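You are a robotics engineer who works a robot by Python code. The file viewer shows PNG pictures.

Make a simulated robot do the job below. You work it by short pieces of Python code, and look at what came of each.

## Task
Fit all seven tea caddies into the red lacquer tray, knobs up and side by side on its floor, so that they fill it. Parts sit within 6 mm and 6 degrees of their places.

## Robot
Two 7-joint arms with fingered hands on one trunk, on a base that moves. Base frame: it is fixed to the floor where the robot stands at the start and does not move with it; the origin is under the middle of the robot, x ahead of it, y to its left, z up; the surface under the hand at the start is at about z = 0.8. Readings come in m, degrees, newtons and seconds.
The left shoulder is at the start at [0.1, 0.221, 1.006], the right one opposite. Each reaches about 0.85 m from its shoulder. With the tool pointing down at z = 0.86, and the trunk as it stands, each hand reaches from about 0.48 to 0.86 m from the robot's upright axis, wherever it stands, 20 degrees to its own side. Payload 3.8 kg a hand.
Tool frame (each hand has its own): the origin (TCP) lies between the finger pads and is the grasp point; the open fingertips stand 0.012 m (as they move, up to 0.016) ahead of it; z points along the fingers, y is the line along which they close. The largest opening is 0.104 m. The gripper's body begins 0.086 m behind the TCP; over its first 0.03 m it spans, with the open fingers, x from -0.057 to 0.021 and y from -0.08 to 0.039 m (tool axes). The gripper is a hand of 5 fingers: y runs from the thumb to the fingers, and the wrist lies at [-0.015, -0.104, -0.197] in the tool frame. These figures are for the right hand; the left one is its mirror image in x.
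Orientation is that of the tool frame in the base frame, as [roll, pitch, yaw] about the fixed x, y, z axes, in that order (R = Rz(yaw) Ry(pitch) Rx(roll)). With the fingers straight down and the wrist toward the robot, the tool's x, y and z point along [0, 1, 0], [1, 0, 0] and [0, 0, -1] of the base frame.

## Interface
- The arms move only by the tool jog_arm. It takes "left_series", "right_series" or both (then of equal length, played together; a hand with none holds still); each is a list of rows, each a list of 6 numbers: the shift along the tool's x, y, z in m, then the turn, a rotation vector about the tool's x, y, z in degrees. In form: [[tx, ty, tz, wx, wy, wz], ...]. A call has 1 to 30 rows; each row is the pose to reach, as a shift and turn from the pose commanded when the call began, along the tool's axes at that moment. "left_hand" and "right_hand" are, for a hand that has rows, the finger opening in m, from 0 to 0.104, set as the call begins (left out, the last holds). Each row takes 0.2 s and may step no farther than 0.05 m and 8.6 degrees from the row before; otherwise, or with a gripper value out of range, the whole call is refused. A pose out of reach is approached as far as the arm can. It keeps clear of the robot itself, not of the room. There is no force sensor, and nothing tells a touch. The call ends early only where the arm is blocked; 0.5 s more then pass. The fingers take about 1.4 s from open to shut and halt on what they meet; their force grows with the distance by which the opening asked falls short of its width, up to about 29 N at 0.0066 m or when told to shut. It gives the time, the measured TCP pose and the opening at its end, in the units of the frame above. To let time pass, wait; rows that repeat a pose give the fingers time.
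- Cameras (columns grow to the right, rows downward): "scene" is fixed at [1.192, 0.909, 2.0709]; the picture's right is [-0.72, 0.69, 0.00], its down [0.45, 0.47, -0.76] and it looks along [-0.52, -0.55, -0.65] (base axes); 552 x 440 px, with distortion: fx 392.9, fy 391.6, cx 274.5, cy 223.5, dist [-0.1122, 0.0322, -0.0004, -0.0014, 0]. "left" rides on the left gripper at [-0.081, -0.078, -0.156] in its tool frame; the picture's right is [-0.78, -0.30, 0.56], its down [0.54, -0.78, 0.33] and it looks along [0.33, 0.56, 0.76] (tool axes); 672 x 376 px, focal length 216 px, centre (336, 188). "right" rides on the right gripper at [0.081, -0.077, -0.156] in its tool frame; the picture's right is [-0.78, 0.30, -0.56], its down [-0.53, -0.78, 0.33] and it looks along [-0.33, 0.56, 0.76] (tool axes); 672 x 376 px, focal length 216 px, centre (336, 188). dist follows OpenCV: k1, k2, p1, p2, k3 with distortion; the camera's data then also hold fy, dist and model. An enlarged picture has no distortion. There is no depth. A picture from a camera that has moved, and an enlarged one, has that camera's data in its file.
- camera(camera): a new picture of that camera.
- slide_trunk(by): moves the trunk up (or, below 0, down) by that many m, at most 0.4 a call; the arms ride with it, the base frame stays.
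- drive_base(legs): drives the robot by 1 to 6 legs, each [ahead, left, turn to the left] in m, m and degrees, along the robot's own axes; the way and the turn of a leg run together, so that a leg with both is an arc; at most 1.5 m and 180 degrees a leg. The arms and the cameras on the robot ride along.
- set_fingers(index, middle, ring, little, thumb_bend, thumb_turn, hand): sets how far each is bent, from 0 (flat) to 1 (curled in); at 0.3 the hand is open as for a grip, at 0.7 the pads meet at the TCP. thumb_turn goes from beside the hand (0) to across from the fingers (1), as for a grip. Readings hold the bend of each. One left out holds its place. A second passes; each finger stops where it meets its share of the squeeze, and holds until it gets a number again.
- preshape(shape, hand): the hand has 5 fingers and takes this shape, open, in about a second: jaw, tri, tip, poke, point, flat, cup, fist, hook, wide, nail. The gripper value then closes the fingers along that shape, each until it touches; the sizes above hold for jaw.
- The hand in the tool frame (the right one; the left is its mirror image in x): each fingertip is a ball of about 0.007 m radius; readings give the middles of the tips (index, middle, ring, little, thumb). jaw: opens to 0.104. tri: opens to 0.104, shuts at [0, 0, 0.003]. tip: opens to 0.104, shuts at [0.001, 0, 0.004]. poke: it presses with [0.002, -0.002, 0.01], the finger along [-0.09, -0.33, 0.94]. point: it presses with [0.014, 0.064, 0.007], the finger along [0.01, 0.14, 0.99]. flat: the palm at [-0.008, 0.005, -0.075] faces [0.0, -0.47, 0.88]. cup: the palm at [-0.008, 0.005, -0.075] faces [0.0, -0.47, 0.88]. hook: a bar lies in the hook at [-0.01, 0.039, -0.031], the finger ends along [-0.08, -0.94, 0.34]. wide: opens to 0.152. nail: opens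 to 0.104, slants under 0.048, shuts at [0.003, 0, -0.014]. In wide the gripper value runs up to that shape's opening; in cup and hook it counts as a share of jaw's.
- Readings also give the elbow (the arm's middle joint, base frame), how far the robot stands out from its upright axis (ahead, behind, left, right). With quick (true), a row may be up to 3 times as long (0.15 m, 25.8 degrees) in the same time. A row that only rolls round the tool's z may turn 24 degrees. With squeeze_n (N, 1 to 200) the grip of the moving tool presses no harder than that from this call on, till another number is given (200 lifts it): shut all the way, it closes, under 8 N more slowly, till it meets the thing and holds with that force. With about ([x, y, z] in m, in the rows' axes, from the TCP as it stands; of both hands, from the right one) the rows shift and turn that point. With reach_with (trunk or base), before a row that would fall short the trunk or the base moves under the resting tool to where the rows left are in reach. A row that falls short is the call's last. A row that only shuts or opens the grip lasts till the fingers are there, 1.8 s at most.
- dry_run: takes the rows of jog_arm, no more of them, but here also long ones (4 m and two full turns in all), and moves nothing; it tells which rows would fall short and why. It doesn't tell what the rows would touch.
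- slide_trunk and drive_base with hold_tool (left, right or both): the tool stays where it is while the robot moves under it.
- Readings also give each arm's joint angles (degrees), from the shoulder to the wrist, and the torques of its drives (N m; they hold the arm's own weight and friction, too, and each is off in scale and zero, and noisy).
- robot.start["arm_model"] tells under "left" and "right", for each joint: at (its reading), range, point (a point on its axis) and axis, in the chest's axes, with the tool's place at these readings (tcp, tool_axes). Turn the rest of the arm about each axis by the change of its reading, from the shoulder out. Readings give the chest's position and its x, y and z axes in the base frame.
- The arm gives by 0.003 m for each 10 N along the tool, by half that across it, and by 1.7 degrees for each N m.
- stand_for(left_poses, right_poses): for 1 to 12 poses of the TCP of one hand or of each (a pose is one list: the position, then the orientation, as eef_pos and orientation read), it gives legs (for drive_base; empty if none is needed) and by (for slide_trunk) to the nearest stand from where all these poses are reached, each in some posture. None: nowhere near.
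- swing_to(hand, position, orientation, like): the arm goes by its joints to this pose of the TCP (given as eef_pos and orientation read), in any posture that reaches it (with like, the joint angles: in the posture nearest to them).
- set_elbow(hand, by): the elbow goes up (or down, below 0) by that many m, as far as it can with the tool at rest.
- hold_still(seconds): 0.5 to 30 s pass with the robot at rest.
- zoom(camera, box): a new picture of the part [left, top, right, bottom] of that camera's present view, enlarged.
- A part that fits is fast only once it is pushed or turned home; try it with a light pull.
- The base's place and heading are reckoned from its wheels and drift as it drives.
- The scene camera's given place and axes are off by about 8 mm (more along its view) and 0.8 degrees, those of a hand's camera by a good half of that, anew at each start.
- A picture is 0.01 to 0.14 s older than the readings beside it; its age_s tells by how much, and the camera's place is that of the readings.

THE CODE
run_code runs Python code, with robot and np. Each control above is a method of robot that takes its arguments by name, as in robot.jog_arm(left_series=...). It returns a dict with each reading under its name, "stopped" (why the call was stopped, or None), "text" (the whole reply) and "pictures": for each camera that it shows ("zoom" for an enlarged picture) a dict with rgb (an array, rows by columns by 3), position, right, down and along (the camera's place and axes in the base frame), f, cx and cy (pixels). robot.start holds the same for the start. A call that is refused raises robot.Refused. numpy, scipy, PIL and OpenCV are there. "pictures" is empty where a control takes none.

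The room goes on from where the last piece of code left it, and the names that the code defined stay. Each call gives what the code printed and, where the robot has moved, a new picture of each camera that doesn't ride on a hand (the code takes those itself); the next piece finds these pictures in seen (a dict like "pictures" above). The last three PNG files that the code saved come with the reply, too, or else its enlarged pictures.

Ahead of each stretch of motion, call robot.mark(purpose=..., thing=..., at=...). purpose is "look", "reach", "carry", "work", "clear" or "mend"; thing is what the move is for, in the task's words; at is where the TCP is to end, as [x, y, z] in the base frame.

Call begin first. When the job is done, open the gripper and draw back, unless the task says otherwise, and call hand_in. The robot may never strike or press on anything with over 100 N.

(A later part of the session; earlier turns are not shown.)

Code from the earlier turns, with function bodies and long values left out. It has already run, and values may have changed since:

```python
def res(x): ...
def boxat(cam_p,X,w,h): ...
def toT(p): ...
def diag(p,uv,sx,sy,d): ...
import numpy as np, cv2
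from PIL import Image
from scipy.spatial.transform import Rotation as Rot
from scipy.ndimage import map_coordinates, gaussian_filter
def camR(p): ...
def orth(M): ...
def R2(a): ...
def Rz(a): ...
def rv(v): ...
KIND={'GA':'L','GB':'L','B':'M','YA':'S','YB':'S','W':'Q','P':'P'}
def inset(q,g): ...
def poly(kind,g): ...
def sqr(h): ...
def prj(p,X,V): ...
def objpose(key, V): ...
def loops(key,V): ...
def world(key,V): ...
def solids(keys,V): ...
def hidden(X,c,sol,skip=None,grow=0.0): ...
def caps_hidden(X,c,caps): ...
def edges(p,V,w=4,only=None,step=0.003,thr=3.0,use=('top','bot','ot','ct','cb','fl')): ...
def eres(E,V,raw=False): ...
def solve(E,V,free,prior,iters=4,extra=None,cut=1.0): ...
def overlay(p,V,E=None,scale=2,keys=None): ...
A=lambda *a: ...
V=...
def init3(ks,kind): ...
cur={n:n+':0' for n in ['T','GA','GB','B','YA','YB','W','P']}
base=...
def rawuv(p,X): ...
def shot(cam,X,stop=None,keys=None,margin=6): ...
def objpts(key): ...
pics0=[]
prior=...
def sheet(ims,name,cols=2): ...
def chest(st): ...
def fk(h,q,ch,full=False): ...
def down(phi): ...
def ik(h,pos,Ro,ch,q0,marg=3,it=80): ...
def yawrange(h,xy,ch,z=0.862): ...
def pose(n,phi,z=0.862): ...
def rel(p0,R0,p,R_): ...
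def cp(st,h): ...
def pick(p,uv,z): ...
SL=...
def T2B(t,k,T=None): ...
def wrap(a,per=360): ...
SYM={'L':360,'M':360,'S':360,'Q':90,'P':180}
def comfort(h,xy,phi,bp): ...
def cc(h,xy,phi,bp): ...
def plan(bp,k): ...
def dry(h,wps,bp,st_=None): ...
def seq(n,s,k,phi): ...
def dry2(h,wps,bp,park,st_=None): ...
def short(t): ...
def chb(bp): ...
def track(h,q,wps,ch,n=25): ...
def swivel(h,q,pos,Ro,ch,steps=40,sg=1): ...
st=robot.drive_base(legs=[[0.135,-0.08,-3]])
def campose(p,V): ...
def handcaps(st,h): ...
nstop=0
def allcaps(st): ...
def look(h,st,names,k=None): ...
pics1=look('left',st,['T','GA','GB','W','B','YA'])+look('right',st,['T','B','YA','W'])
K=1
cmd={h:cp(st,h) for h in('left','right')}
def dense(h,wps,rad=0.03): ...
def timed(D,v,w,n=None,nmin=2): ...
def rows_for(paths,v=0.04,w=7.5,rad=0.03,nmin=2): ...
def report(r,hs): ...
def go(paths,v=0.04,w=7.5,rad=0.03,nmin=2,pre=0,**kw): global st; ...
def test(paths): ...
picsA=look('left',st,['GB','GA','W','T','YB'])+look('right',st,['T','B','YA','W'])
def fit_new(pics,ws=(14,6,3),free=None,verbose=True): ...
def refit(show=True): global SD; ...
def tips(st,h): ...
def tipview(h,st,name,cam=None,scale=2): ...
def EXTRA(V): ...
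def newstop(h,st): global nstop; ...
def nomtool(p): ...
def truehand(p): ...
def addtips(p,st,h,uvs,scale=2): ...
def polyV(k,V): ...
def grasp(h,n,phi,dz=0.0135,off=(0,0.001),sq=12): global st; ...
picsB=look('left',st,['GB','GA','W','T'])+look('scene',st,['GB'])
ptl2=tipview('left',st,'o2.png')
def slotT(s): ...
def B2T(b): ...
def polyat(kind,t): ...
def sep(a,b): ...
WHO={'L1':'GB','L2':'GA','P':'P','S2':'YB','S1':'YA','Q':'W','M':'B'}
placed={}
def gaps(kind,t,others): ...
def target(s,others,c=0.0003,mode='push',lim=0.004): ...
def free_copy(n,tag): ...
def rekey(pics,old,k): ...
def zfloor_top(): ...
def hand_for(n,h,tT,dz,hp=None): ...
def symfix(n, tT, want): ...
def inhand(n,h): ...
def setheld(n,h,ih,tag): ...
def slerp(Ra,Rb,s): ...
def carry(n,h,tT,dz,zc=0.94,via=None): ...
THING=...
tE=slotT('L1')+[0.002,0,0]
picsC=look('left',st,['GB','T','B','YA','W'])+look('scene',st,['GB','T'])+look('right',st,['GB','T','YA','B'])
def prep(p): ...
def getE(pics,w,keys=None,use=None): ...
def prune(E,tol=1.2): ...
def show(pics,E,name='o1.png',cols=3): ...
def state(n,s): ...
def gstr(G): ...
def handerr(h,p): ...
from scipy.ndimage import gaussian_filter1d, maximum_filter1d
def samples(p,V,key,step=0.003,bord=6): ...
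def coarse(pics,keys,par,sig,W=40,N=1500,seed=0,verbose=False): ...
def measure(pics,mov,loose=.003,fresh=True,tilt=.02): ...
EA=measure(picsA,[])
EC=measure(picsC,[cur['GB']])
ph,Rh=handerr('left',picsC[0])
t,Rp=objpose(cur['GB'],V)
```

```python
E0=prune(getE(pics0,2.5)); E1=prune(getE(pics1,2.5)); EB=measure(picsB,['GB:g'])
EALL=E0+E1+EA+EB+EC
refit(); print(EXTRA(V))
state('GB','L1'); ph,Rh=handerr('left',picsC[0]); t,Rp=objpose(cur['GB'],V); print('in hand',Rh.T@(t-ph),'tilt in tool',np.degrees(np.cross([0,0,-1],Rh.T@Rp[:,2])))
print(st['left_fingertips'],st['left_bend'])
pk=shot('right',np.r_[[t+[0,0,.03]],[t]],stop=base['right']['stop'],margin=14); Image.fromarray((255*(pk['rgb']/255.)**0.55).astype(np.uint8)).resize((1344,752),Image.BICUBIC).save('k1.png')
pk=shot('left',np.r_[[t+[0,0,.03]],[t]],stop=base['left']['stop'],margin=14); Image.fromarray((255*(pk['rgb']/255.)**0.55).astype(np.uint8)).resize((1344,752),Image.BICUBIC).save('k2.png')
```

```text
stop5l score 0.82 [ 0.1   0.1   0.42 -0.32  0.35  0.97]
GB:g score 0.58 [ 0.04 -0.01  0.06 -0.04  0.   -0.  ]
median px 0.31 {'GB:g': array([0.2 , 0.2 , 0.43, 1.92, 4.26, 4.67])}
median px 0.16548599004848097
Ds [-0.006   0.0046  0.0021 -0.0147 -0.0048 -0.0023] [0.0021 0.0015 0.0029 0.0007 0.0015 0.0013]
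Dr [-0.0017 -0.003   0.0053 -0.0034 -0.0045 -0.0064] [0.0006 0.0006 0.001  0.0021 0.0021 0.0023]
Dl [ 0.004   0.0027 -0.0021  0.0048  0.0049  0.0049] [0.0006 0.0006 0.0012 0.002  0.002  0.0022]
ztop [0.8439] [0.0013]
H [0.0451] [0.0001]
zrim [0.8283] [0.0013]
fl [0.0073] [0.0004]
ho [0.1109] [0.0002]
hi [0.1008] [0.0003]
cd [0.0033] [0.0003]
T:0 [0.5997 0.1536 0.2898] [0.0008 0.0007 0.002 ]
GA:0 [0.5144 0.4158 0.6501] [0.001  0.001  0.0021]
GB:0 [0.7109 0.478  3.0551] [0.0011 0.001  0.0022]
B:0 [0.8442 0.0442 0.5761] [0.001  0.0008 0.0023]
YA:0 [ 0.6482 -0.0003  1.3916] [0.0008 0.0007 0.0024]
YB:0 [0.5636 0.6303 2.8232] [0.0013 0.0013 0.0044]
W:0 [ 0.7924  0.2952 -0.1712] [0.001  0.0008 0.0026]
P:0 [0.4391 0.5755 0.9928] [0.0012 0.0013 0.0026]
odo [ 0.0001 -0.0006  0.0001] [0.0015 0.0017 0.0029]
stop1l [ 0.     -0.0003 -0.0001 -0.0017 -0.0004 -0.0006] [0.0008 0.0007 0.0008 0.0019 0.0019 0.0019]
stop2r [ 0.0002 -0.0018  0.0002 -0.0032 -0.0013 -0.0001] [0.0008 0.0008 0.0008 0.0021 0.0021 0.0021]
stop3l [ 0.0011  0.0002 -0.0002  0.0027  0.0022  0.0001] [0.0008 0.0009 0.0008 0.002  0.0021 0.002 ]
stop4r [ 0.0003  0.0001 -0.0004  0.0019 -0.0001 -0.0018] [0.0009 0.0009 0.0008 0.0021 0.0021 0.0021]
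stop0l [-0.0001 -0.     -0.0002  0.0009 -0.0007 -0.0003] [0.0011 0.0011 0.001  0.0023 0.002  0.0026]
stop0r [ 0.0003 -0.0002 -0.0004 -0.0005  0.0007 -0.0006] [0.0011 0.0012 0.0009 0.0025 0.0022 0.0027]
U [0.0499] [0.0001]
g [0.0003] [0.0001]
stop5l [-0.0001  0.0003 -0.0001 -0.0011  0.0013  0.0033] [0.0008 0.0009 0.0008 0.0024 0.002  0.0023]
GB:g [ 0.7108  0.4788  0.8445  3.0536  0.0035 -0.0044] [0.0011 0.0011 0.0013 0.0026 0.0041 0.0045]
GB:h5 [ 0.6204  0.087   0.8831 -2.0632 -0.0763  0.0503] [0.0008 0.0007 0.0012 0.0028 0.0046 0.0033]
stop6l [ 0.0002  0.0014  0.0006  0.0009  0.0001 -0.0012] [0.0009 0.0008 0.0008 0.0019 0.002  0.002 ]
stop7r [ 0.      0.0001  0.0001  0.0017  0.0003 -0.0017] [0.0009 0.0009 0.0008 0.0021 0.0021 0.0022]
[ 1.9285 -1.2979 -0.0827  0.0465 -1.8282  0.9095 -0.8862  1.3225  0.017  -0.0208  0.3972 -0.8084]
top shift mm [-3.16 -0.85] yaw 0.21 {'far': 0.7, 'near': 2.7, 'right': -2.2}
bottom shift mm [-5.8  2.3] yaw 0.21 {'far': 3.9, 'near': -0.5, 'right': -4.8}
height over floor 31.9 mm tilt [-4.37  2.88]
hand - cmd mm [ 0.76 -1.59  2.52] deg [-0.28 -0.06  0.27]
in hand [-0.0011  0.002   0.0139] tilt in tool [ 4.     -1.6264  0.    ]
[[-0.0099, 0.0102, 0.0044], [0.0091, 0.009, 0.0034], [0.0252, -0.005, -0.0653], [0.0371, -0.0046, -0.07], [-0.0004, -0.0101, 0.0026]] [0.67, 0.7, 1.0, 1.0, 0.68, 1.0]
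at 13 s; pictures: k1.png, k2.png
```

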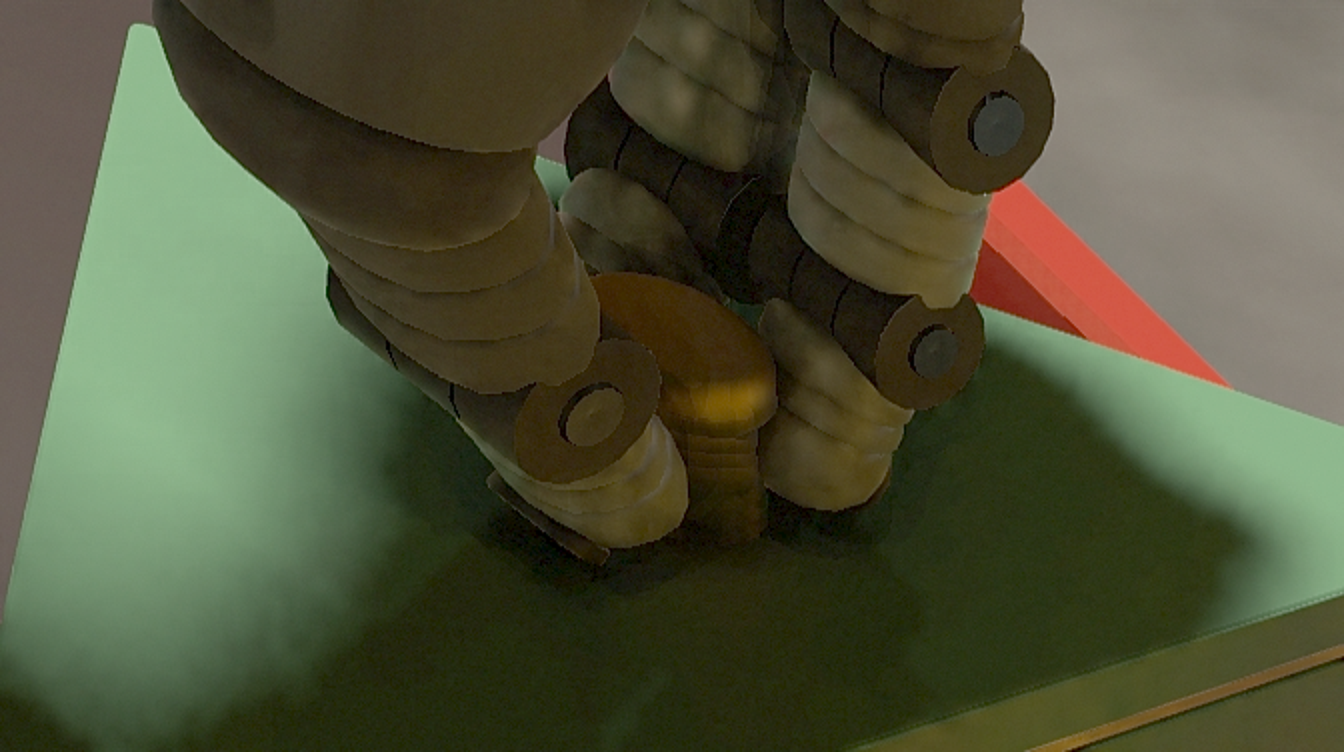

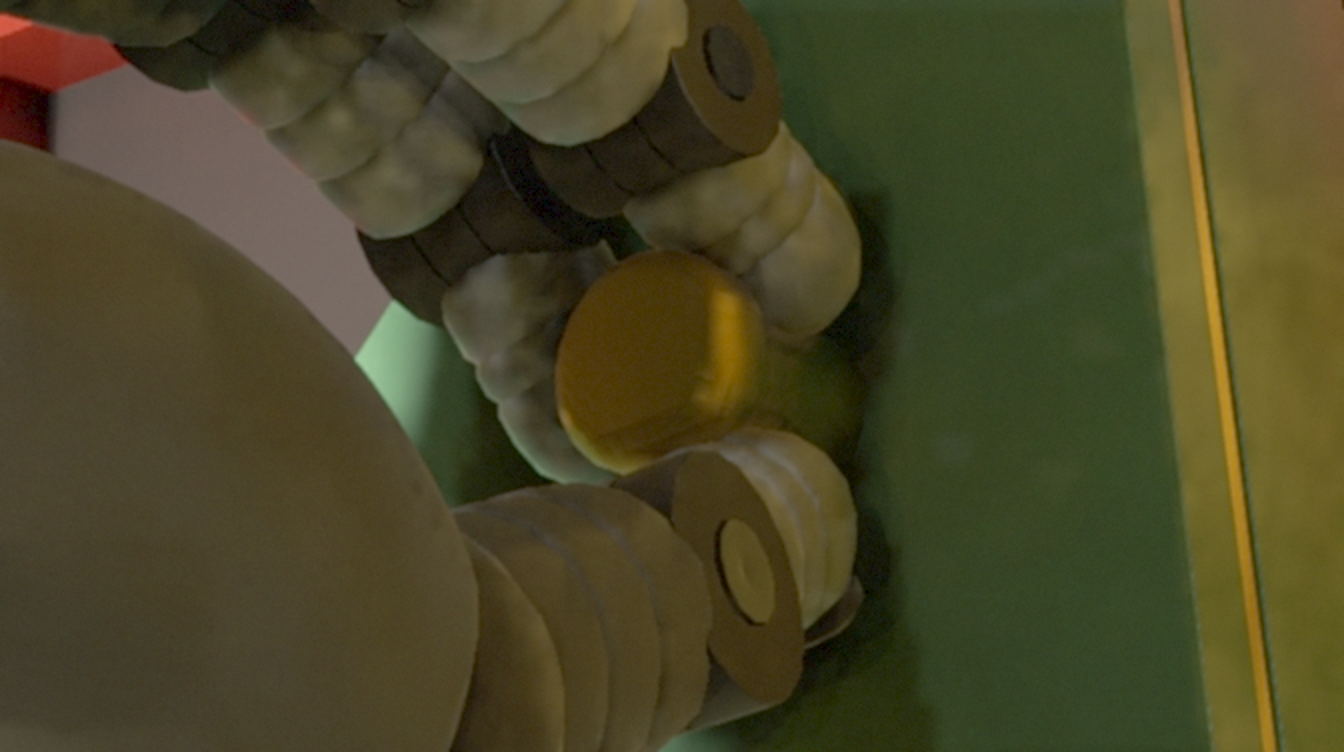

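```python
print('lowest corners over rim mm',((world(cur['GB'],V)['bot'][:,2]-V['zrim'][0])*1000).round(1))
def adjust(n,h,wps,v=0.01,w=3,nmin=2,rad=0.004,**kw):
    ih=inhand(n,h); W_=[hand_for(n,h,t,dz) for t,dz in wps]
    if go({h:W_},v=v,w=w,nmin=nmin,rad=rad,**kw) is None: return None
    return setheld(n,h,ih,f'h{nstop}')
def sense(n,h,s,stat,statR=None,fresh=True,loose=.002,tilt=.02,disp=True):
    global PICS,EL
    o='right' if h=='left' else 'left'
    PICS=look(h,st,[n]+stat)+look('scene',st,[n,'T'])+(look(o,st,[n]+statR) if statR else [])
    EL=measure(PICS,[cur[n]],loose=loose,tilt=tilt); state(n,s); cmd[h]=handerr(h,PICS[0]); ih=inhand(n,h)
    print('in hand',ih[0],'tilt in tool',np.degrees(np.cross([0,0,-1],ih[1][:,2]))[:2].round(2),'bottom corners over floor',((world(cur[n],V)['bot'][:,2]-zfloor_top()+V['H'][0]-0.0003)*1000).round(1))
    if disp: show([p for p in PICS if p['main']==cur[n] or p['main']==cur['T']],EL,f'v{nstop}.png')
cmd['left']=truehand(picsC[0])
tE=slotT('L1')+[0.002,0,0]
adjust('GB','left',[(tE,0.028)],nmin=3)
sense('GB','left','L1',['T','B','YA','W'],['T','YA','B'])
```

```text
lowest corners over rim mm [ 6.4 19.1  5.2]
left pos [0.6156 0.0919 0.8927] err mm [ 0.4  1.2 -0.3] rot err [ 0.11 -0.04 -0.06] w 0.0057 elbow [0.42, 0.3516, 1.1009] q [-37.9, 123.7, 72.6, 135.3, 72.7, -101.7, 109.1]
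clock 14.1 stopped None chest [0.1977, -0.0877, 1.0188]
stop8l score 0.68 [-0.08  0.13 -0.11 -0.15 -0.36 -0.48]
stop9r score 0.74 [ 0.22  0.1   0.29  0.39 -0.07 -0.18]
GB:h7 score 0.68 [ 0.55 -0.22 -0.35  0.1  -0.23 -0.09]
median px 0.19 {'GB:h7': array([0.14, 0.14, 0.22, 2.12, 4.51, 3.34])}
top shift mm [ 1.4  -1.06] yaw 0.11 {'far': 0.6, 'near': 2.8, 'right': 2.5}
bottom shift mm [ 1.29 -1.11] yaw 0.11 {'far': 0.5, 'near': 2.9, 'right': 2.4}
height over floor 27.4 mm tilt [-0.11 -0.1 ]
hand - cmd mm [ 1.16 -0.36 -0.63] deg [ 0.2  -0.11  0.12]
in hand [-0.0011  0.002   0.014 ] tilt in tool [ 4.19 -1.88] bottom corners over floor [27.2 27.3 27.5]
at 14 s; pictures: scene
```

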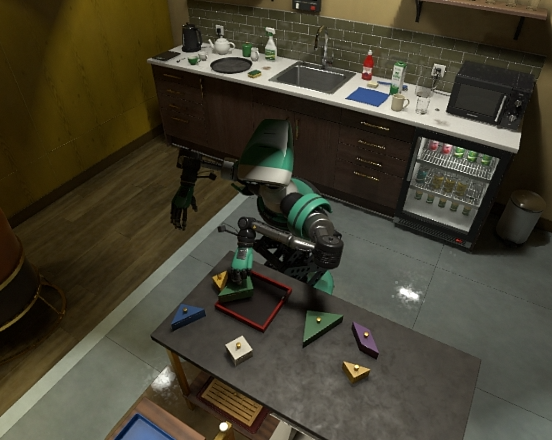

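```python
tE=slotT('L1')+[0.0015,0,0]; tF=slotT('L1')+[-0.0003,-0.0008,0]
adjust('GB','left',[(tE,0.023),(tE,0.008),(tF,0.0015)],v=0.008)
sense('GB','left','L1',['T','B','YA','W'],['T','YA','B'])
```

```text
left pos [0.6157 0.0891 0.8669] err mm [-0.9  0.5  0.4] rot err [-0.09  0.17 -0.08] w 0.0066 elbow [0.4234, 0.3469, 1.0941] q [-40.1, 124.3, 69.6, 136.3, 69.2, -99.9, 111.8]
clock 15.6 stopped None chest [0.1976, -0.0877, 1.0188]
stop10l score 0.70 [-0.03  0.54 -0.19  0.   -0.38 -0.06]
stop11r score 0.75 [-0.23 -0.27 -0.26  0.1   0.51 -0.65]
GB:h9 score 0.75 [-0.74  0.83  0.1   0.86  0.73  0.02]
median px 0.17 {'GB:h9': array([0.16, 0.16, 0.23, 2.3 , 6.73, 3.52])}
top shift mm [1.61 0.44] yaw 1.59 {'far': 1.3, 'near': 2.2, 'right': 0.2}
bottom shift mm [2.09 0.38] yaw 1.59 {'far': 1.2, 'near': 2.3, 'right': 0.7}
height over floor 1.7 mm tilt [0.61 0.1 ]
hand - cmd mm [-1.3   0.23  0.11] deg [-0.19 -0.02  0.05]
in hand [0.0002 0.0024 0.0139] tilt in tool [ 3.85 -1.14] bottom corners over floor [2.4 1.2 1.5]
at 16 s; pictures: scene
```

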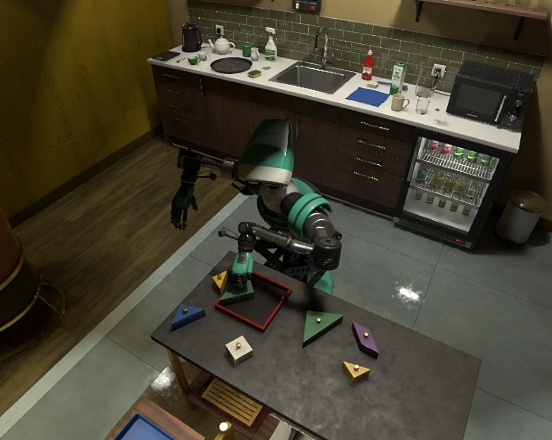

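```python
print(st['left_fingertips'],st['left_bend'],st['left_joint torques'])
def traycheck(pics):
    V['T:x']=V[cur['T']].copy(); ps=[dict(p,main='T:x',keys=['T:x' if k==cur['T'] else k for k in p['keys']]) for p in pics if p['main']==cur['T'] and p['cam']=='scene']
    for w in (4,2.5): E=getE(ps,w); solve(E,V,['T:x'],{},iters=3,cut=0.7)
    d=V['T:x']-V[cur['T']]; print('tray moved mm',(d[:2]*1000).round(2),'deg %.2f'%np.degrees(d[2])); return V.pop('T:x')
traycheck(PICS)
show([p for p in PICS if p['main']==cur['GB']],EL,'a1.png',2)
Q_=world(cur['GB'],V)['top']
ims=[]
for cam,i in(('scene',2),('right',2),('right',1),('left',1),('left',2)):
    p=shot(cam,np.array([Q_[i],Q_[i]-[0,0,.045]]),stop=base[cam].get('stop'))
    if p is not None: ims.append((255*(p['rgb']/255.)**0.55).astype(np.uint8))
sheet(ims,'a2.png',2)
```

```text
[[-0.0087, 0.0102, 0.0041], [0.0098, 0.0059, 0.0034], [0.0252, -0.005, -0.0653], [0.0371, -0.0046, -0.07], [-0.0001, -0.01, 0.0019]] [0.67, 0.7, 1.0, 1.0, 0.68, 1.0] [10.54, 1.64, 6.91, -2.14, -1.08, -0.32, 0.06]
tray moved mm [0.07 0.01] deg 0.04
at 16 s; pictures: a1.png, a2.png
```

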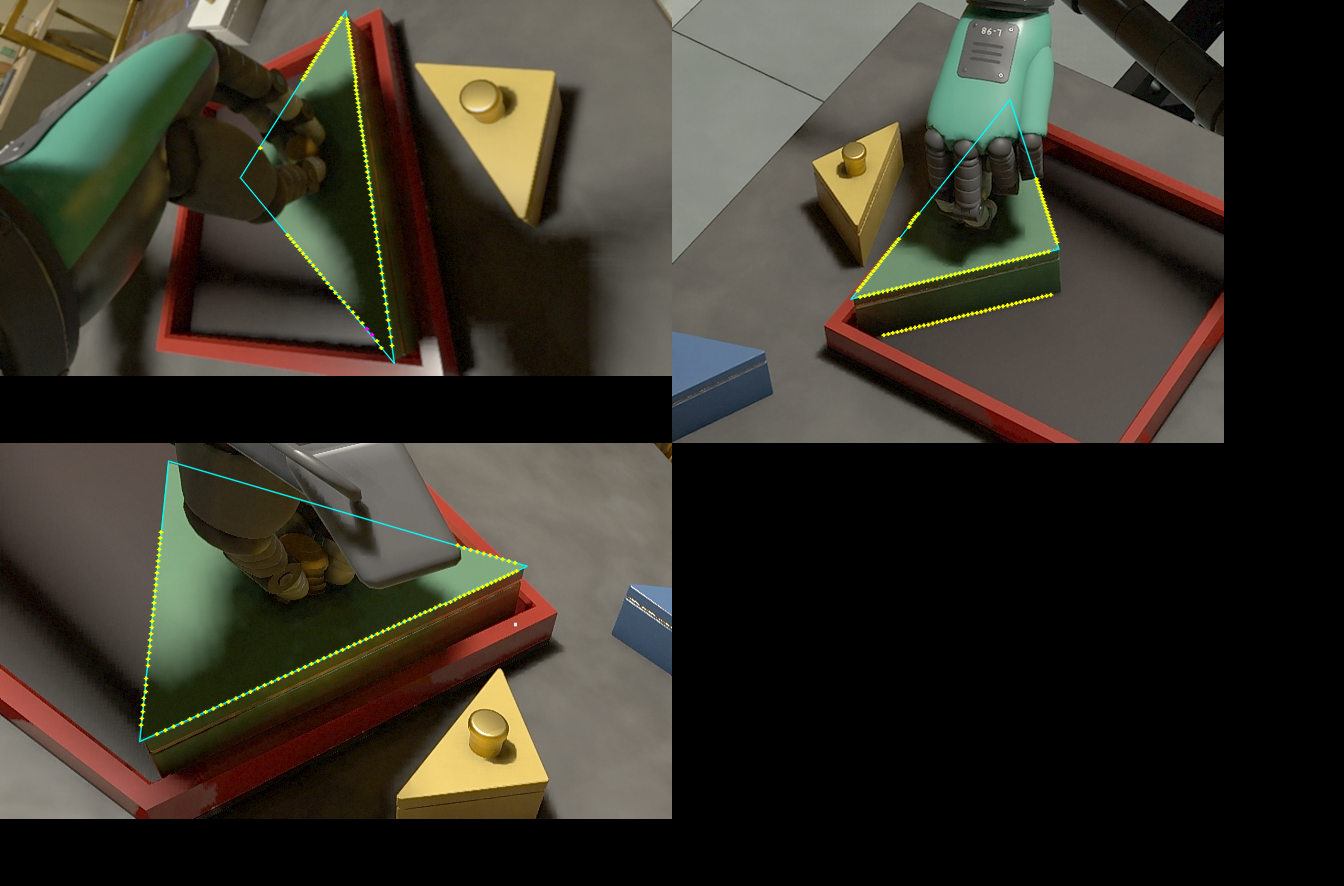

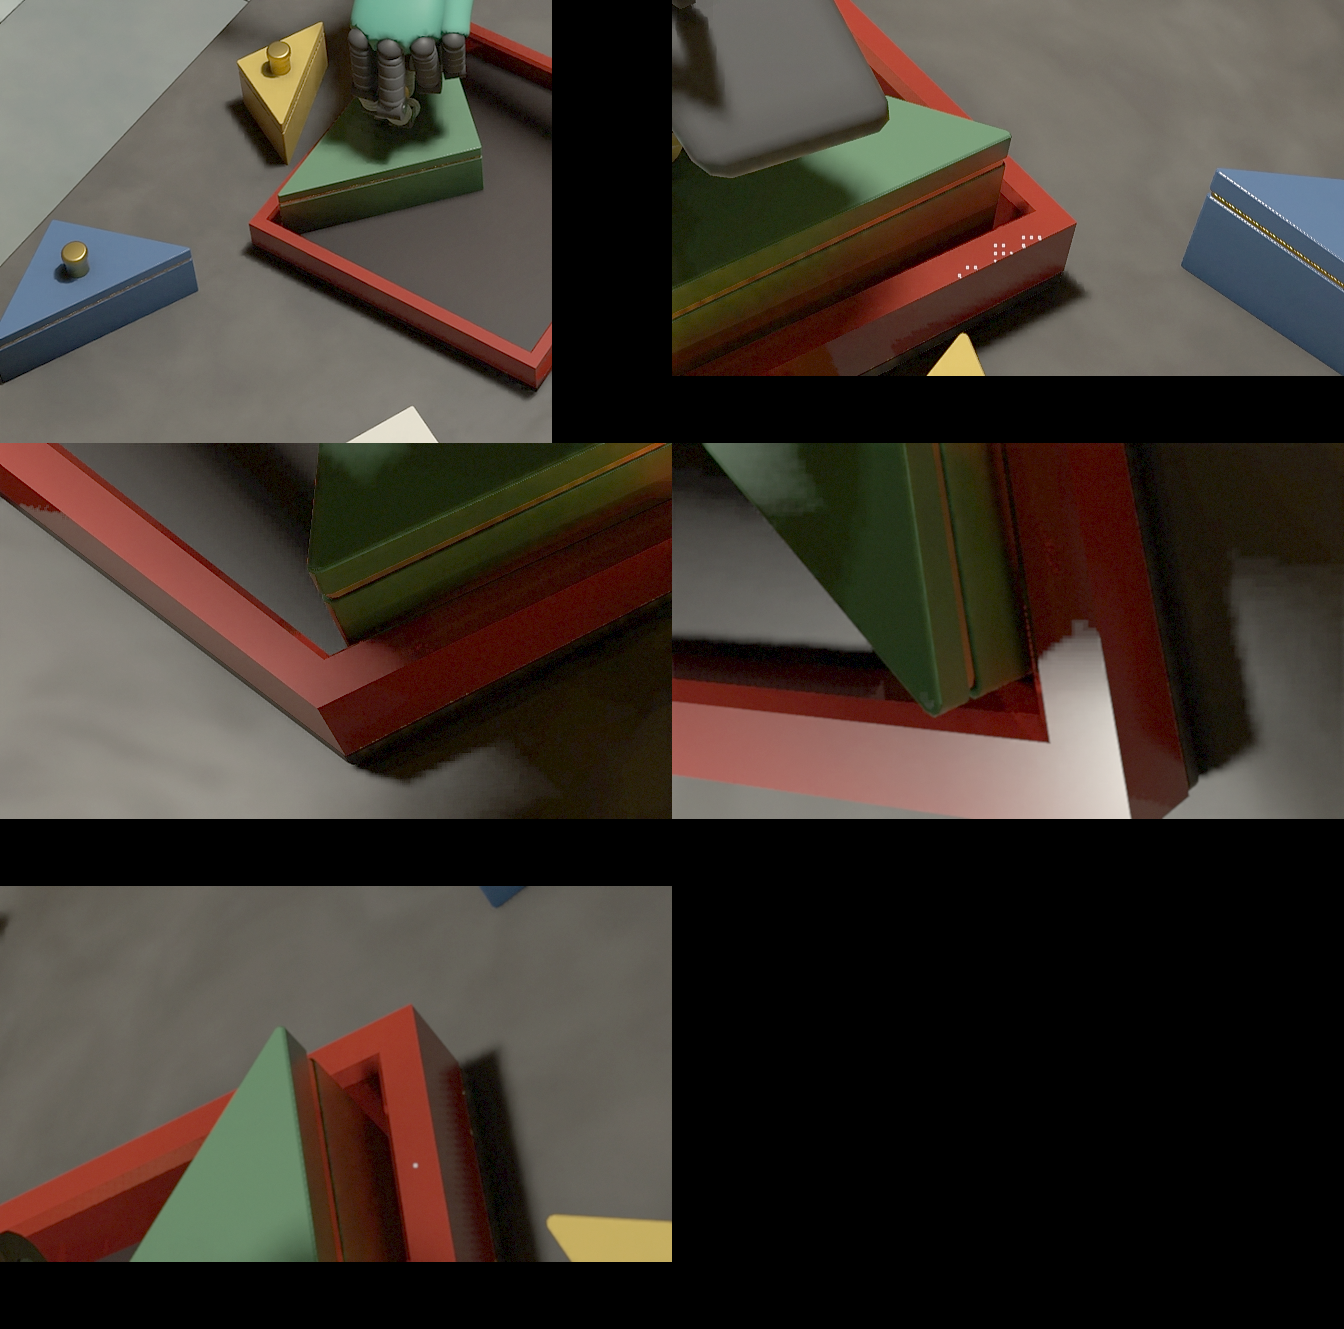

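```python
def knobview(h,name):
    p=robot.zoom(camera=h,box=[285,198,397,261] if h=='left' else [275,198,387,261])['pictures']['zoom']
    im=(255*(p['rgb']/255.)**0.55).astype(np.uint8); return im,p
im,p=knobview('left','')
def warp_to(p_old,p_new):
    s=p_new['f']/p_old['f']; M=np.array([[s,0,p_new['cx']-s*p_old['cx']],[0,s,p_new['cy']-s*p_old['cy']]])
    return cv2.warpAffine((255*(p_old['rgb']/255.)**0.55).astype(np.uint8),M,(672,376))
S_=[warp_to(ptl2,p),warp_to(pk,p),im]
for i_ in S_:
    for x_ in range(0,672,50): cv2.line(i_,(x_,0),(x_,376),(255,255,255),1) if x_ in(300,400) else None
    for y_ in (150,250): cv2.line(i_,(0,y_),(672,y_),(255,255,255),1)
sheet(S_,'a1.png',2)
```

```text
at 16 s; pictures: a1.png
```

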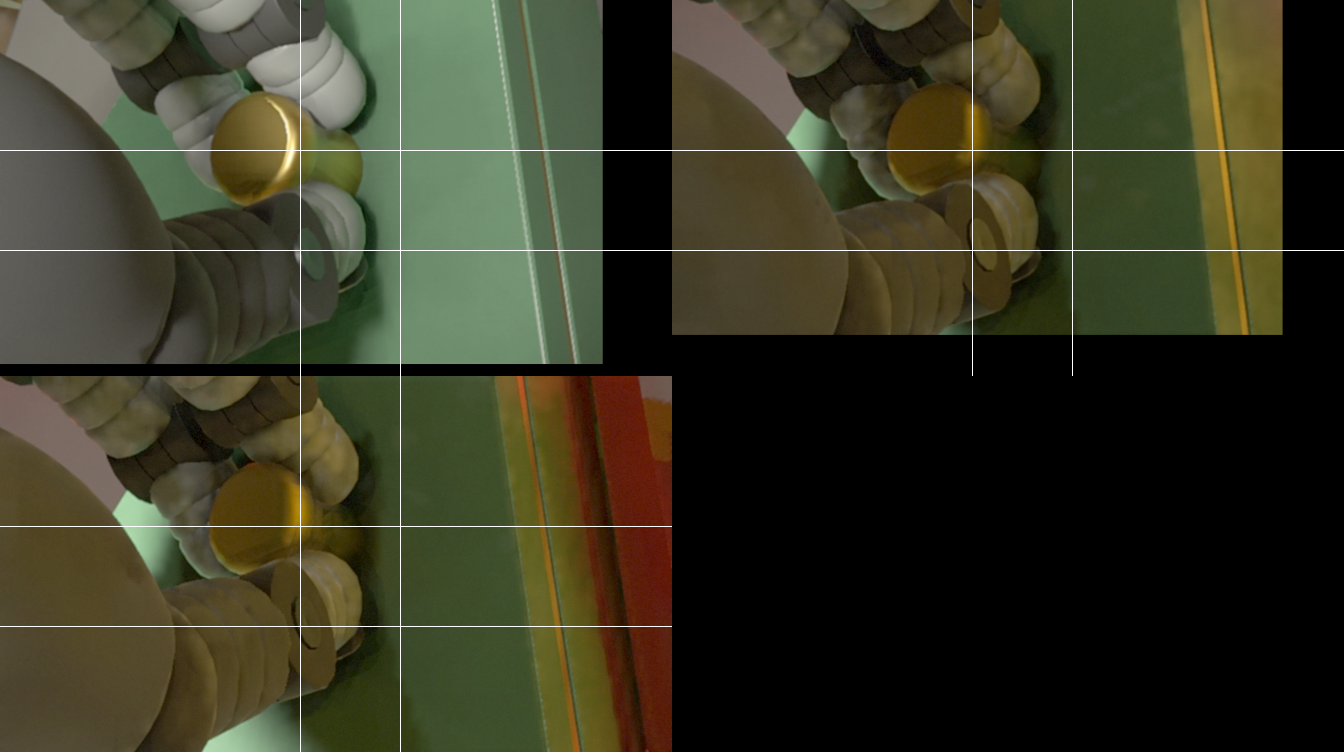

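```python
tF=slotT('L1')+[-0.0009,-0.0011,0]
adjust('GB','left',[(tF,0.0015),(tF,0.0003)],v=0.002,w=1)
sense('GB','left','L1',['T','B','YA','W'],['T','YA','B']); print(st['left_fingertips']); traycheck(PICS)
```

```text
left pos [0.6173 0.0889 0.8656] err mm [-0.2  1.8  0.4] rot err [ 0.1  -0.23 -0.14] w 0.0067 elbow [0.4214, 0.3499, 1.0919] q [-40.0, 123.3, 69.4, 136.8, 68.1, -98.4, 110.5]
clock 16.6 stopped None chest [0.1975, -0.0877, 1.0189]
stop12l score 0.70 [ 0.03  0.52 -0.42 -0.08  0.09 -0.25]
stop13r score 0.77 [-0.1  -0.06 -0.13  0.32  0.23 -0.47]
GB:h11 score 0.78 [-0.24  0.27  0.46  0.2   0.06 -0.23]
median px 0.17 {'GB:h11': array([0.15, 0.15, 0.22, 2.25, 6.37, 3.5 ])}
top shift mm [-0.19 -0.76] yaw 0.33 {'far': 0.8, 'near': 2.7, 'right': 0.5}
bottom shift mm [-0.06 -1.04] yaw 0.33 {'far': 0.5, 'near': 2.9, 'right': 0.7}
height over floor 1.2 mm tilt [ 0.27 -0.3 ]
hand - cmd mm [-0.57  0.54  0.98] deg [ 0.12 -0.37 -0.06]
in hand [0.0003 0.0023 0.014 ] tilt in tool [ 3.83 -0.98] bottom corners over floor [1.4 0.5 1.7]
[[-0.0087, 0.0102, 0.0041], [0.0098, 0.0059, 0.0034], [0.0252, -0.005, -0.0653], [0.0371, -0.0046, -0.07], [-0.0001, -0.01, 0.0019]]
tray moved mm [0.07 0.01] deg 0.04
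at 17 s; pictures: scene
```

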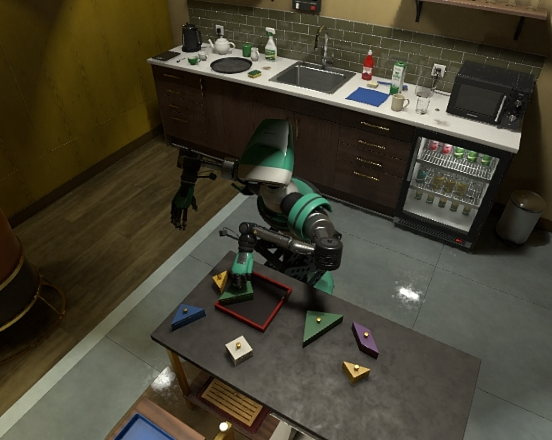

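```python
tF=slotT('L1')+[-0.0015,-0.0012,0]
adjust('GB','left',[(tF,-0.0003)],v=0.002,w=1)
def release(n,h,s,wd=0.032):
    global st
    robot.mark(purpose='clear',thing=THING[n],at=[float(x) for x in cmd[h][0]+[0,0,.06]])
    st=robot.jog_arm(**{h+'_series':[[0]*6],h+'_hand':wd}); report(st,[h])
    t,Rp=objpose(cur[n],V); cur[n]=f'{n}:t{nstop}'; V[cur[n]]=np.r_[t[:2],np.arctan2(Rp[1,0],Rp[0,0])]
def sense_placed(n,h,s,stat,statR=None,mov=None):
    global PICS,EL
    o='right' if h=='left' else 'left'; mov=mov or [n]
    PICS=look(h,st,mov+stat)+look('scene',st,mov+['T'])+(look(o,st,mov+statR) if statR else [])
    EL=measure(PICS,[cur[m] for m in mov],loose=.0015); cmd[h]=handerr(h,PICS[0])
    for m in mov:
        sl=[a for a,b in WHO.items() if b==m][0]; tt=B2T(V[cur[m]]); s0=slotT(sl); tt[2]=s0[2]+np.radians(wrap(np.degrees(tt[2]-s0[2]),SYM[KIND[m]])); placed[sl]=tt
    for sl,tt in placed.items(): print(sl,((tt-slotT(sl))[:2]*1000).round(2),'yaw %.2f'%np.degrees(tt[2]-slotT(sl)[2]),gstr(gaps(SL[sl][0],tt,{a:b for a,b in placed.items() if a!=sl})))
    traycheck(PICS)
release('GB','left','L1')
sense_placed('GB','left','L1',['T','B','YA','W'],['T','YA','B'])
show([p for p in PICS if p['main']==cur['GB']],EL,'a1.png',2)
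```

```text
left pos [0.619  0.0885 0.8669] err mm [1.3 1.9 2.1] rot err [-0.02  0.26 -0.34] w 0.0069 elbow [0.4226, 0.3533, 1.0923] q [-40.0, 123.2, 69.5, 136.5, 68.4, -97.8, 109.8]
clock 17.0 stopped None chest [0.1972, -0.0875, 1.0189]
left pos [0.6194 0.0865 0.8676] err mm [ 1.7 -0.1  2.8] rot err [-0.27  0.1  -0.24] w 0.0359 elbow [0.4199, 0.3519, 1.0919] q [-40.0, 123.3, 69.6, 136.2, 68.5, -97.6, 109.7]
clock 18.7 stopped None chest [0.1969, -0.0879, 1.0186]
stop14l score 0.72 [-0.14  0.11  0.16  0.09 -0.36 -0.37]
stop15r score 0.78 [ 0.02  0.35 -0.68 -0.   -0.53 -0.21]
GB:t13 score 0.61 [-0.35  0.31 -0.04]
median px 0.21 {'GB:t13': array([0.13, 0.13, 1.54])}
hand - cmd mm [ 1.78 -0.76  1.79] deg [-0.21  0.01 -0.13]
L1 [-0.97 -1.11] yaw -0.09 {'far': 0.7, 'near': 2.8, 'right': 0.2}
tray moved mm [ 0.07 -0.  ] deg 0.03
at 19 s; pictures: scene, a1.png
```

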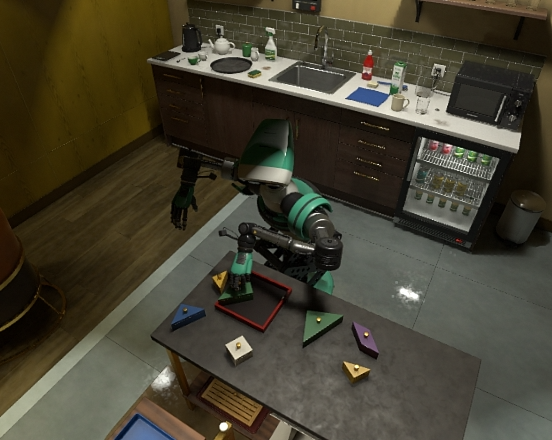

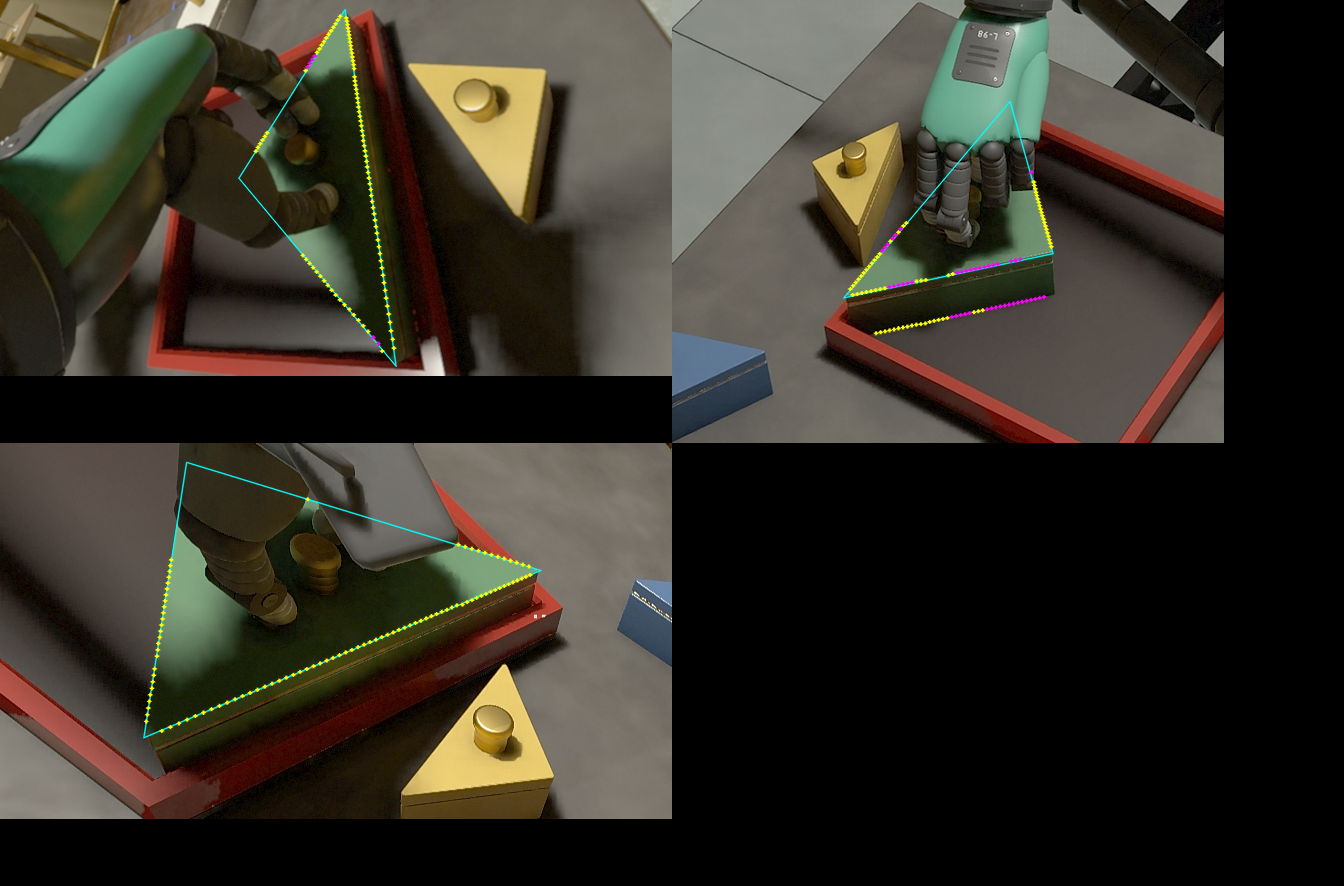

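```python
EL=getE(PICS,2.5); EALL=EALL+EL; refit(False)
EALL=EALL[:-len(EL)]; EL=prune(getE(PICS,2.5)); EALL=EALL+EL; refit(False)
for k in ('ztop','fl','zrim','H','hi','ho','U','g',cur['GB'],'T:0','Dl'): print(k,V[k],SD[k])
placed['L1']=B2T(V[cur['GB']]); placed['L1'][2]=slotT('L1')[2]+np.radians(wrap(np.degrees(placed['L1'][2]-slotT('L1')[2]))); print(gstr(gaps('L',placed['L1'],{})))
ph,Rh=truehand(PICS[0]); icmd={'left':(ph-A(.0008,-.0003,.0017),Rh),'right':truehand(PICS[-1])}
_go=go
def go(paths,**kw):
    old={h:cmd[h] for h in paths}; r=_go(paths,**kw)
    if r is not None:
        for h in paths:
            d=old[h][1].T@(cmd[h][0]-old[h][0]); dR=old[h][1].T@cmd[h][1]; icmd[h]=(icmd[h][0]+icmd[h][1]@d,icmd[h][1]@dR)
    return r
def handerr(h,p,gain=0.4):
    ph,Rh=truehand(p); print('hand - cmd mm',((ph-cmd[h][0])*1000).round(2),'deg',np.degrees(Rot.from_matrix(Rh@cmd[h][1].T).as_rotvec()).round(2),'| hand - icmd',((ph-icmd[h][0])*1000).round(2),np.degrees(Rot.from_matrix(Rh@icmd[h][1].T).as_rotvec()).round(2))
    icmd[h]=(icmd[h][0]+gain*(ph-icmd[h][0]),slerp(icmd[h][1],Rh,gain)); return ph,Rh
GRIP={'left':(A(-0.0003,0.0015,0.0140),A(4.0,-1.4)),'right':(A(0.0003,0.0015,0.0140),A(4.0,1.4))}
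def grip_pose(h,n,phi,up=0.0):
    off,tl=GRIP[h]; Rr=down(phi)@rv(np.radians([tl[0],tl[1],0])).T
    return np.r_[V[cur[n]][:2],V['ztop'][0]+up]-Rr@off,Rr
def reach(h,n,phi,zc=0.92,others=None,up=0.0012,**kw):
    cmd[h]=icmd[h]; p0,R0=cmd[h]; p1,R1=grip_pose(h,n,phi,up)
    robot.mark(purpose='reach',thing=THING[n],at=[float(x) for x in p1])
    wp=([(np.r_[p0[:2],zc],R0)] if p0[2]<zc else [])+[(np.r_[p1[:2],zc],R1),(p1,R1)]
    return go(dict({h:wp},**(others or {})),v=0.04,w=7.5,rad=0.03,**kw)
print(np.degrees(Rot.from_matrix(grip_pose('left','GA',34)[1]@Rh.T).as_rotvec()))
t=target('L2',placed); print(test({'left':[(cmd['left'][0]+[0,0,.05],34)]+seq('GA','L2',1,25)[0]}))
```

```text
ztop [0.8438] [0.0011]
fl [0.008] [0.0001]
zrim [0.8282] [0.0012]
H [0.0452] [0.0001]
hi [0.1005] [0.0002]
ho [0.1109] [0.0002]
U [0.0499] [0.0001]
g [0.0003] [0.0001]
GB:t13 [ 0.6202  0.089  -2.0668] [0.0007 0.0007 0.0023]
T:0 [0.5999 0.1536 0.2899] [0.0007 0.0007 0.0019]
Dl [ 0.004   0.0027 -0.0019  0.0047  0.0047  0.0046] [0.0005 0.0006 0.0011 0.0018 0.0018 0.0021]
{'far': 0.4, 'near': 2.3, 'right': -0.3}
[0.6685 0.0461 2.4401]
every row is in reach
at 19 s; pictures: scene
```

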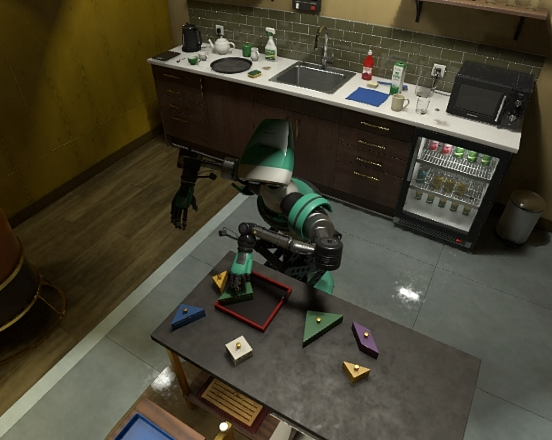

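```python
EALL=[e for e in EALL if e['nm']!='fl']
def getE(pics,w,keys=None,use=None):
    out=[]
    for p in pics:
        prep(p)
        if keys is not None and p['main'] not in keys: continue
        out+=edges(p,V,w,only=[p['main']],thr=2.5,use=use or('top','bot','ot','cb'))
    return out
_EX=EXTRA
def EXTRA(V): return np.r_[_EX(V),(V['ho'][0]-V['hi'][0]-0.010)/0.00003]
refit(False); print(V['hi'],V['ho'],V['cd'],V['fl'],V['U'],V['g'])
reach('left','GA',25)
def sense_grip(n,h,phi,stat):
    global PICS,EL
    PICS=look(h,st,[n]+stat); EL=measure(PICS,[]); cmd[h]=handerr(h,PICS[0]); p1,R1=grip_pose(h,n,phi)
    print('to go (tool axes) mm',(cmd[h][1].T@(p1-cmd[h][0])*1000).round(1),np.degrees(Rot.from_matrix(cmd[h][1].T@R1).as_rotvec()).round(2))
    im,_=knobview(h,''); sheet([im,overlay(PICS[0],V,EL,1,keys=[cur[n]])],f'g{nstop}.png')
sense_grip('GA','left',25,['T','GB','W'])
```

```text
[0.1009] [0.1109] [0.0034] [0.0081] [0.0499] [0.0003]
NOT RUN left hand would fall short: row 6 (row 6: joint 4 at its end (1 is at the shoulder); short by 0.011 m and 0.0 degrees; another posture of the arm reaches the last pose; with reach_with the robot looks for a place from which the rows are in reach)
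left fingertips at the last pose, as now bent (base frame): [[0.537, 0.418, 0.857], [0.53, 0.434, 0.857], [0.493, 0.433, 0.916], [0.487, 0.443, 0.922], [0.488, 0.404, 0.855]]
stop16l score 0.71 [-0.06  0.01  0.18  0.04 -0.53 -0.22]
median px 0.22 {}
hand - cmd mm [ 0.9  -0.39  1.78] deg [-0.04 -0.01  0.05] | hand - icmd [ 0.9  -0.39  1.78] [-0.04 -0.01  0.05]
to go (tool axes) mm [336.3  80.2  18.8] [-0.45  0.18  6.63]
at 19 s; pictures: scene, g16.png
```

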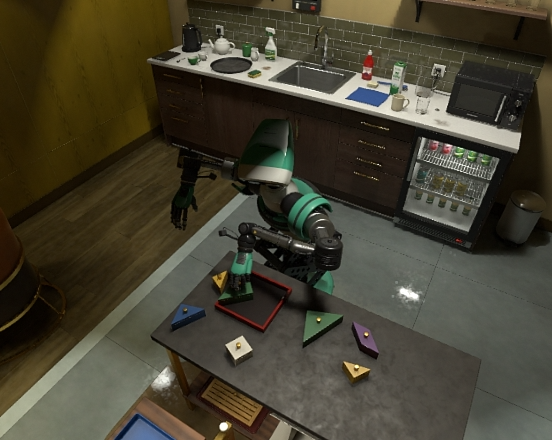

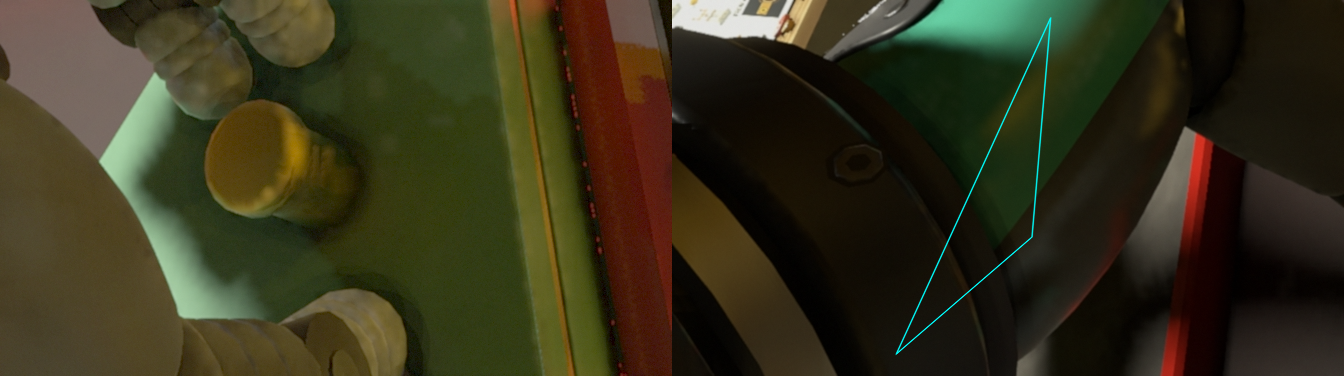

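```python
icmd['left']=(icmd['left'][0]-0.4*A(.0009,-.0004,.0018),icmd['left'][1])
def reach(h,n,phi,zc=0.92,others=None,up=0.0012,via=None,**kw):
    cmd[h]=icmd[h]; p0,R0=cmd[h]; p1,R1=grip_pose(h,n,phi,up)
    robot.mark(purpose='reach',thing=THING[n],at=[float(x) for x in p1])
    wp=([(np.r_[p0[:2],zc],R0)] if p0[2]<zc else [])+([(np.r_[via,zc],slerp(R0,R1,.5))] if via is not None else [])+[(np.r_[p1[:2],zc],R1),(p1,R1)]
    return go(dict({h:wp},**(others or {})),v=0.04,w=7.5,rad=0.03,**kw)
if reach('left','GA',25,via=(0.605,0.27)): sense_grip('GA','left',25,['T','GB','W'])
```

```text
left pos [0.5134 0.4151 0.8601] err mm [1.  0.4 1.2] rot err [ 0.06  0.36 -0.14] w 0.0324 elbow [0.1225, 0.3635, 0.8802] q [-29.9, 44.2, 76.3, 135.1, 61.2, -85.9, 22.7]
clock 22.0 stopped None chest [0.1949, -0.0867, 1.0226]
stop17l score 0.70 [-0.53  1.29  0.16  0.51  0.6  -0.59]
median px 0.10 {}
hand - cmd mm [-1.24  0.79  0.54] deg [-0.11  0.21 -0.16] | hand - icmd [-1.24  0.79  0.54] [-0.11  0.21 -0.16]
to go (tool axes) mm [-1.3  0.7  1.8] [-0.23  0.02 -0.17]
at 22 s; pictures: scene, g17.png
```

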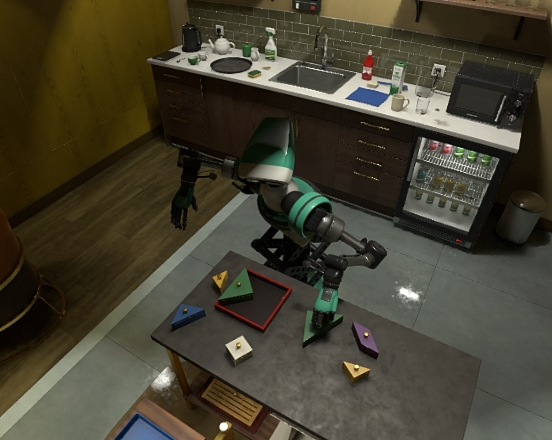

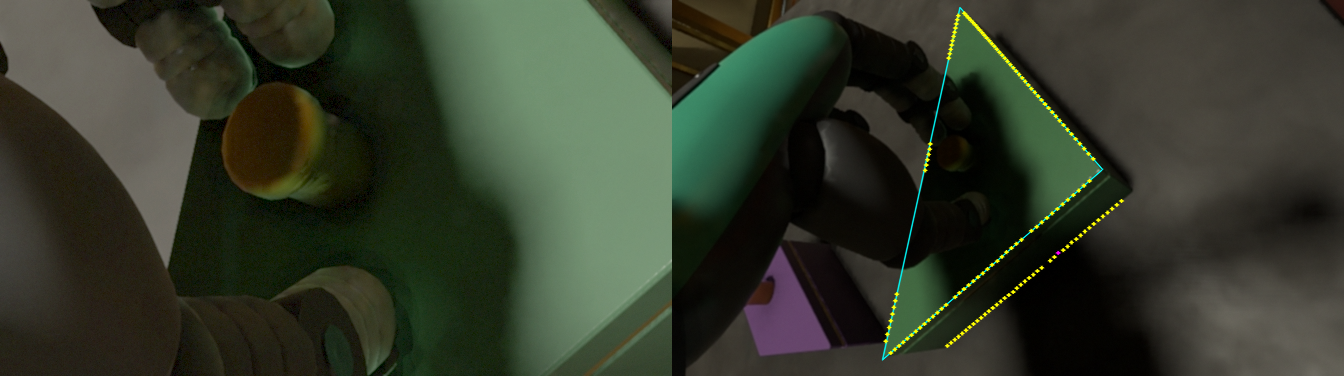

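```python
def simulate(h,poses,q0=None):
    q=np.array(q0 if q0 is not None else st[h+'_joint angles'],float); ch=chest(st); p0,R0=fk(h,q,ch); out=[]
    for p,Rr in poses:
        w=Rot.from_matrix(R0.T@Rr).as_rotvec()
        for s in(.25,.5,.75,1): q,e=ik(h,p0+(p-p0)*s,R0@rv(w*s),ch,q,marg=0.0,it=15)
        p0,R0=p,Rr; out.append((q.copy(),fk(h,q,ch,True)[2][3],e))
    return out
def simpath(h,wps,q0=None,start=None,every=2):
    old=cmd[h]
    if start is not None: cmd[h]=start
    T=timed(dense(h,wps),.035,7); cmd[h]=old; o=simulate(h,T,q0)
    for q,el,e in o[::-1][::every][::-1]: print(q.round(0),el.round(3),'edge dist %.3f'%(0.436-el[:2]@[.957,.289]),round(e,3))
    return o
print('last move'); simpath('left',[((0.619,0.087,.92),32),((0.605,0.27,.92),28),((0.514,0.415,.92),25),((0.514,0.415,.859),25)],[-40.0, 123.3, 69.6, 136.2, 68.5, -97.6, 109.7],(A(0.619,0.087,.867),down(32)),3)
t=T2B(slotT('L2'),K); print('carry')
o=simpath('left',[((0.514,0.415,.94),25),(np.r_[t[:2],.94],-41),(np.r_[t[:2],.87],-41)])
```

```text
last move
[-35. 116.  74. 133.  77. -99.  99.] [0.388 0.373 1.097] edge dist -0.043 0.0
[-33.  94.  73. 136.  71. -97.  77.] [0.302 0.419 1.033] edge dist 0.026 0.0
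[-31.  73.  76. 135.  68. -96.  53.] [0.223 0.421 0.968] edge dist 0.101 0.0
[-29.  57.  83. 131.  70. -96.  30.] [0.163 0.397 0.916] edge dist 0.166 0.0
[-32.  47.  77. 132.  65. -87.  24.] [0.128 0.373 0.892] edge dist 0.206 0.0
carry
[-28.  49.  81. 133.  66. -92.  24.] [0.14  0.379 0.891] edge dist 0.192 0.0
[-26.  59.  84. 128.  74. -98.  25.] [0.177 0.402 0.92 ] edge dist 0.151 0.0
[-25.  65.  80. 128.  81. -93.  21.] [0.198 0.412 0.936] edge dist 0.128 0.0
[-25.  72.  75. 127.  86. -87.  16.] [0.224 0.42  0.96 ] edge dist 0.100 0.0
[-26.  81.  70. 123.  93. -79.  10.] [0.257 0.424 0.992] edge dist 0.067 0.0
[-28.  92.  67. 117. 102. -71.   0.] [0.297 0.42  1.03 ] edge dist 0.030 0.0
[-32.  97.  64. 116. 103. -63.  -6.] [0.315 0.415 1.039] edge dist 0.014 0.0
[-35.  95.  61. 117. 101. -59.  -7.] [0.312 0.417 1.031] edge dist 0.017 0.0
at 22 s; pictures: none, as the robot has not moved
```

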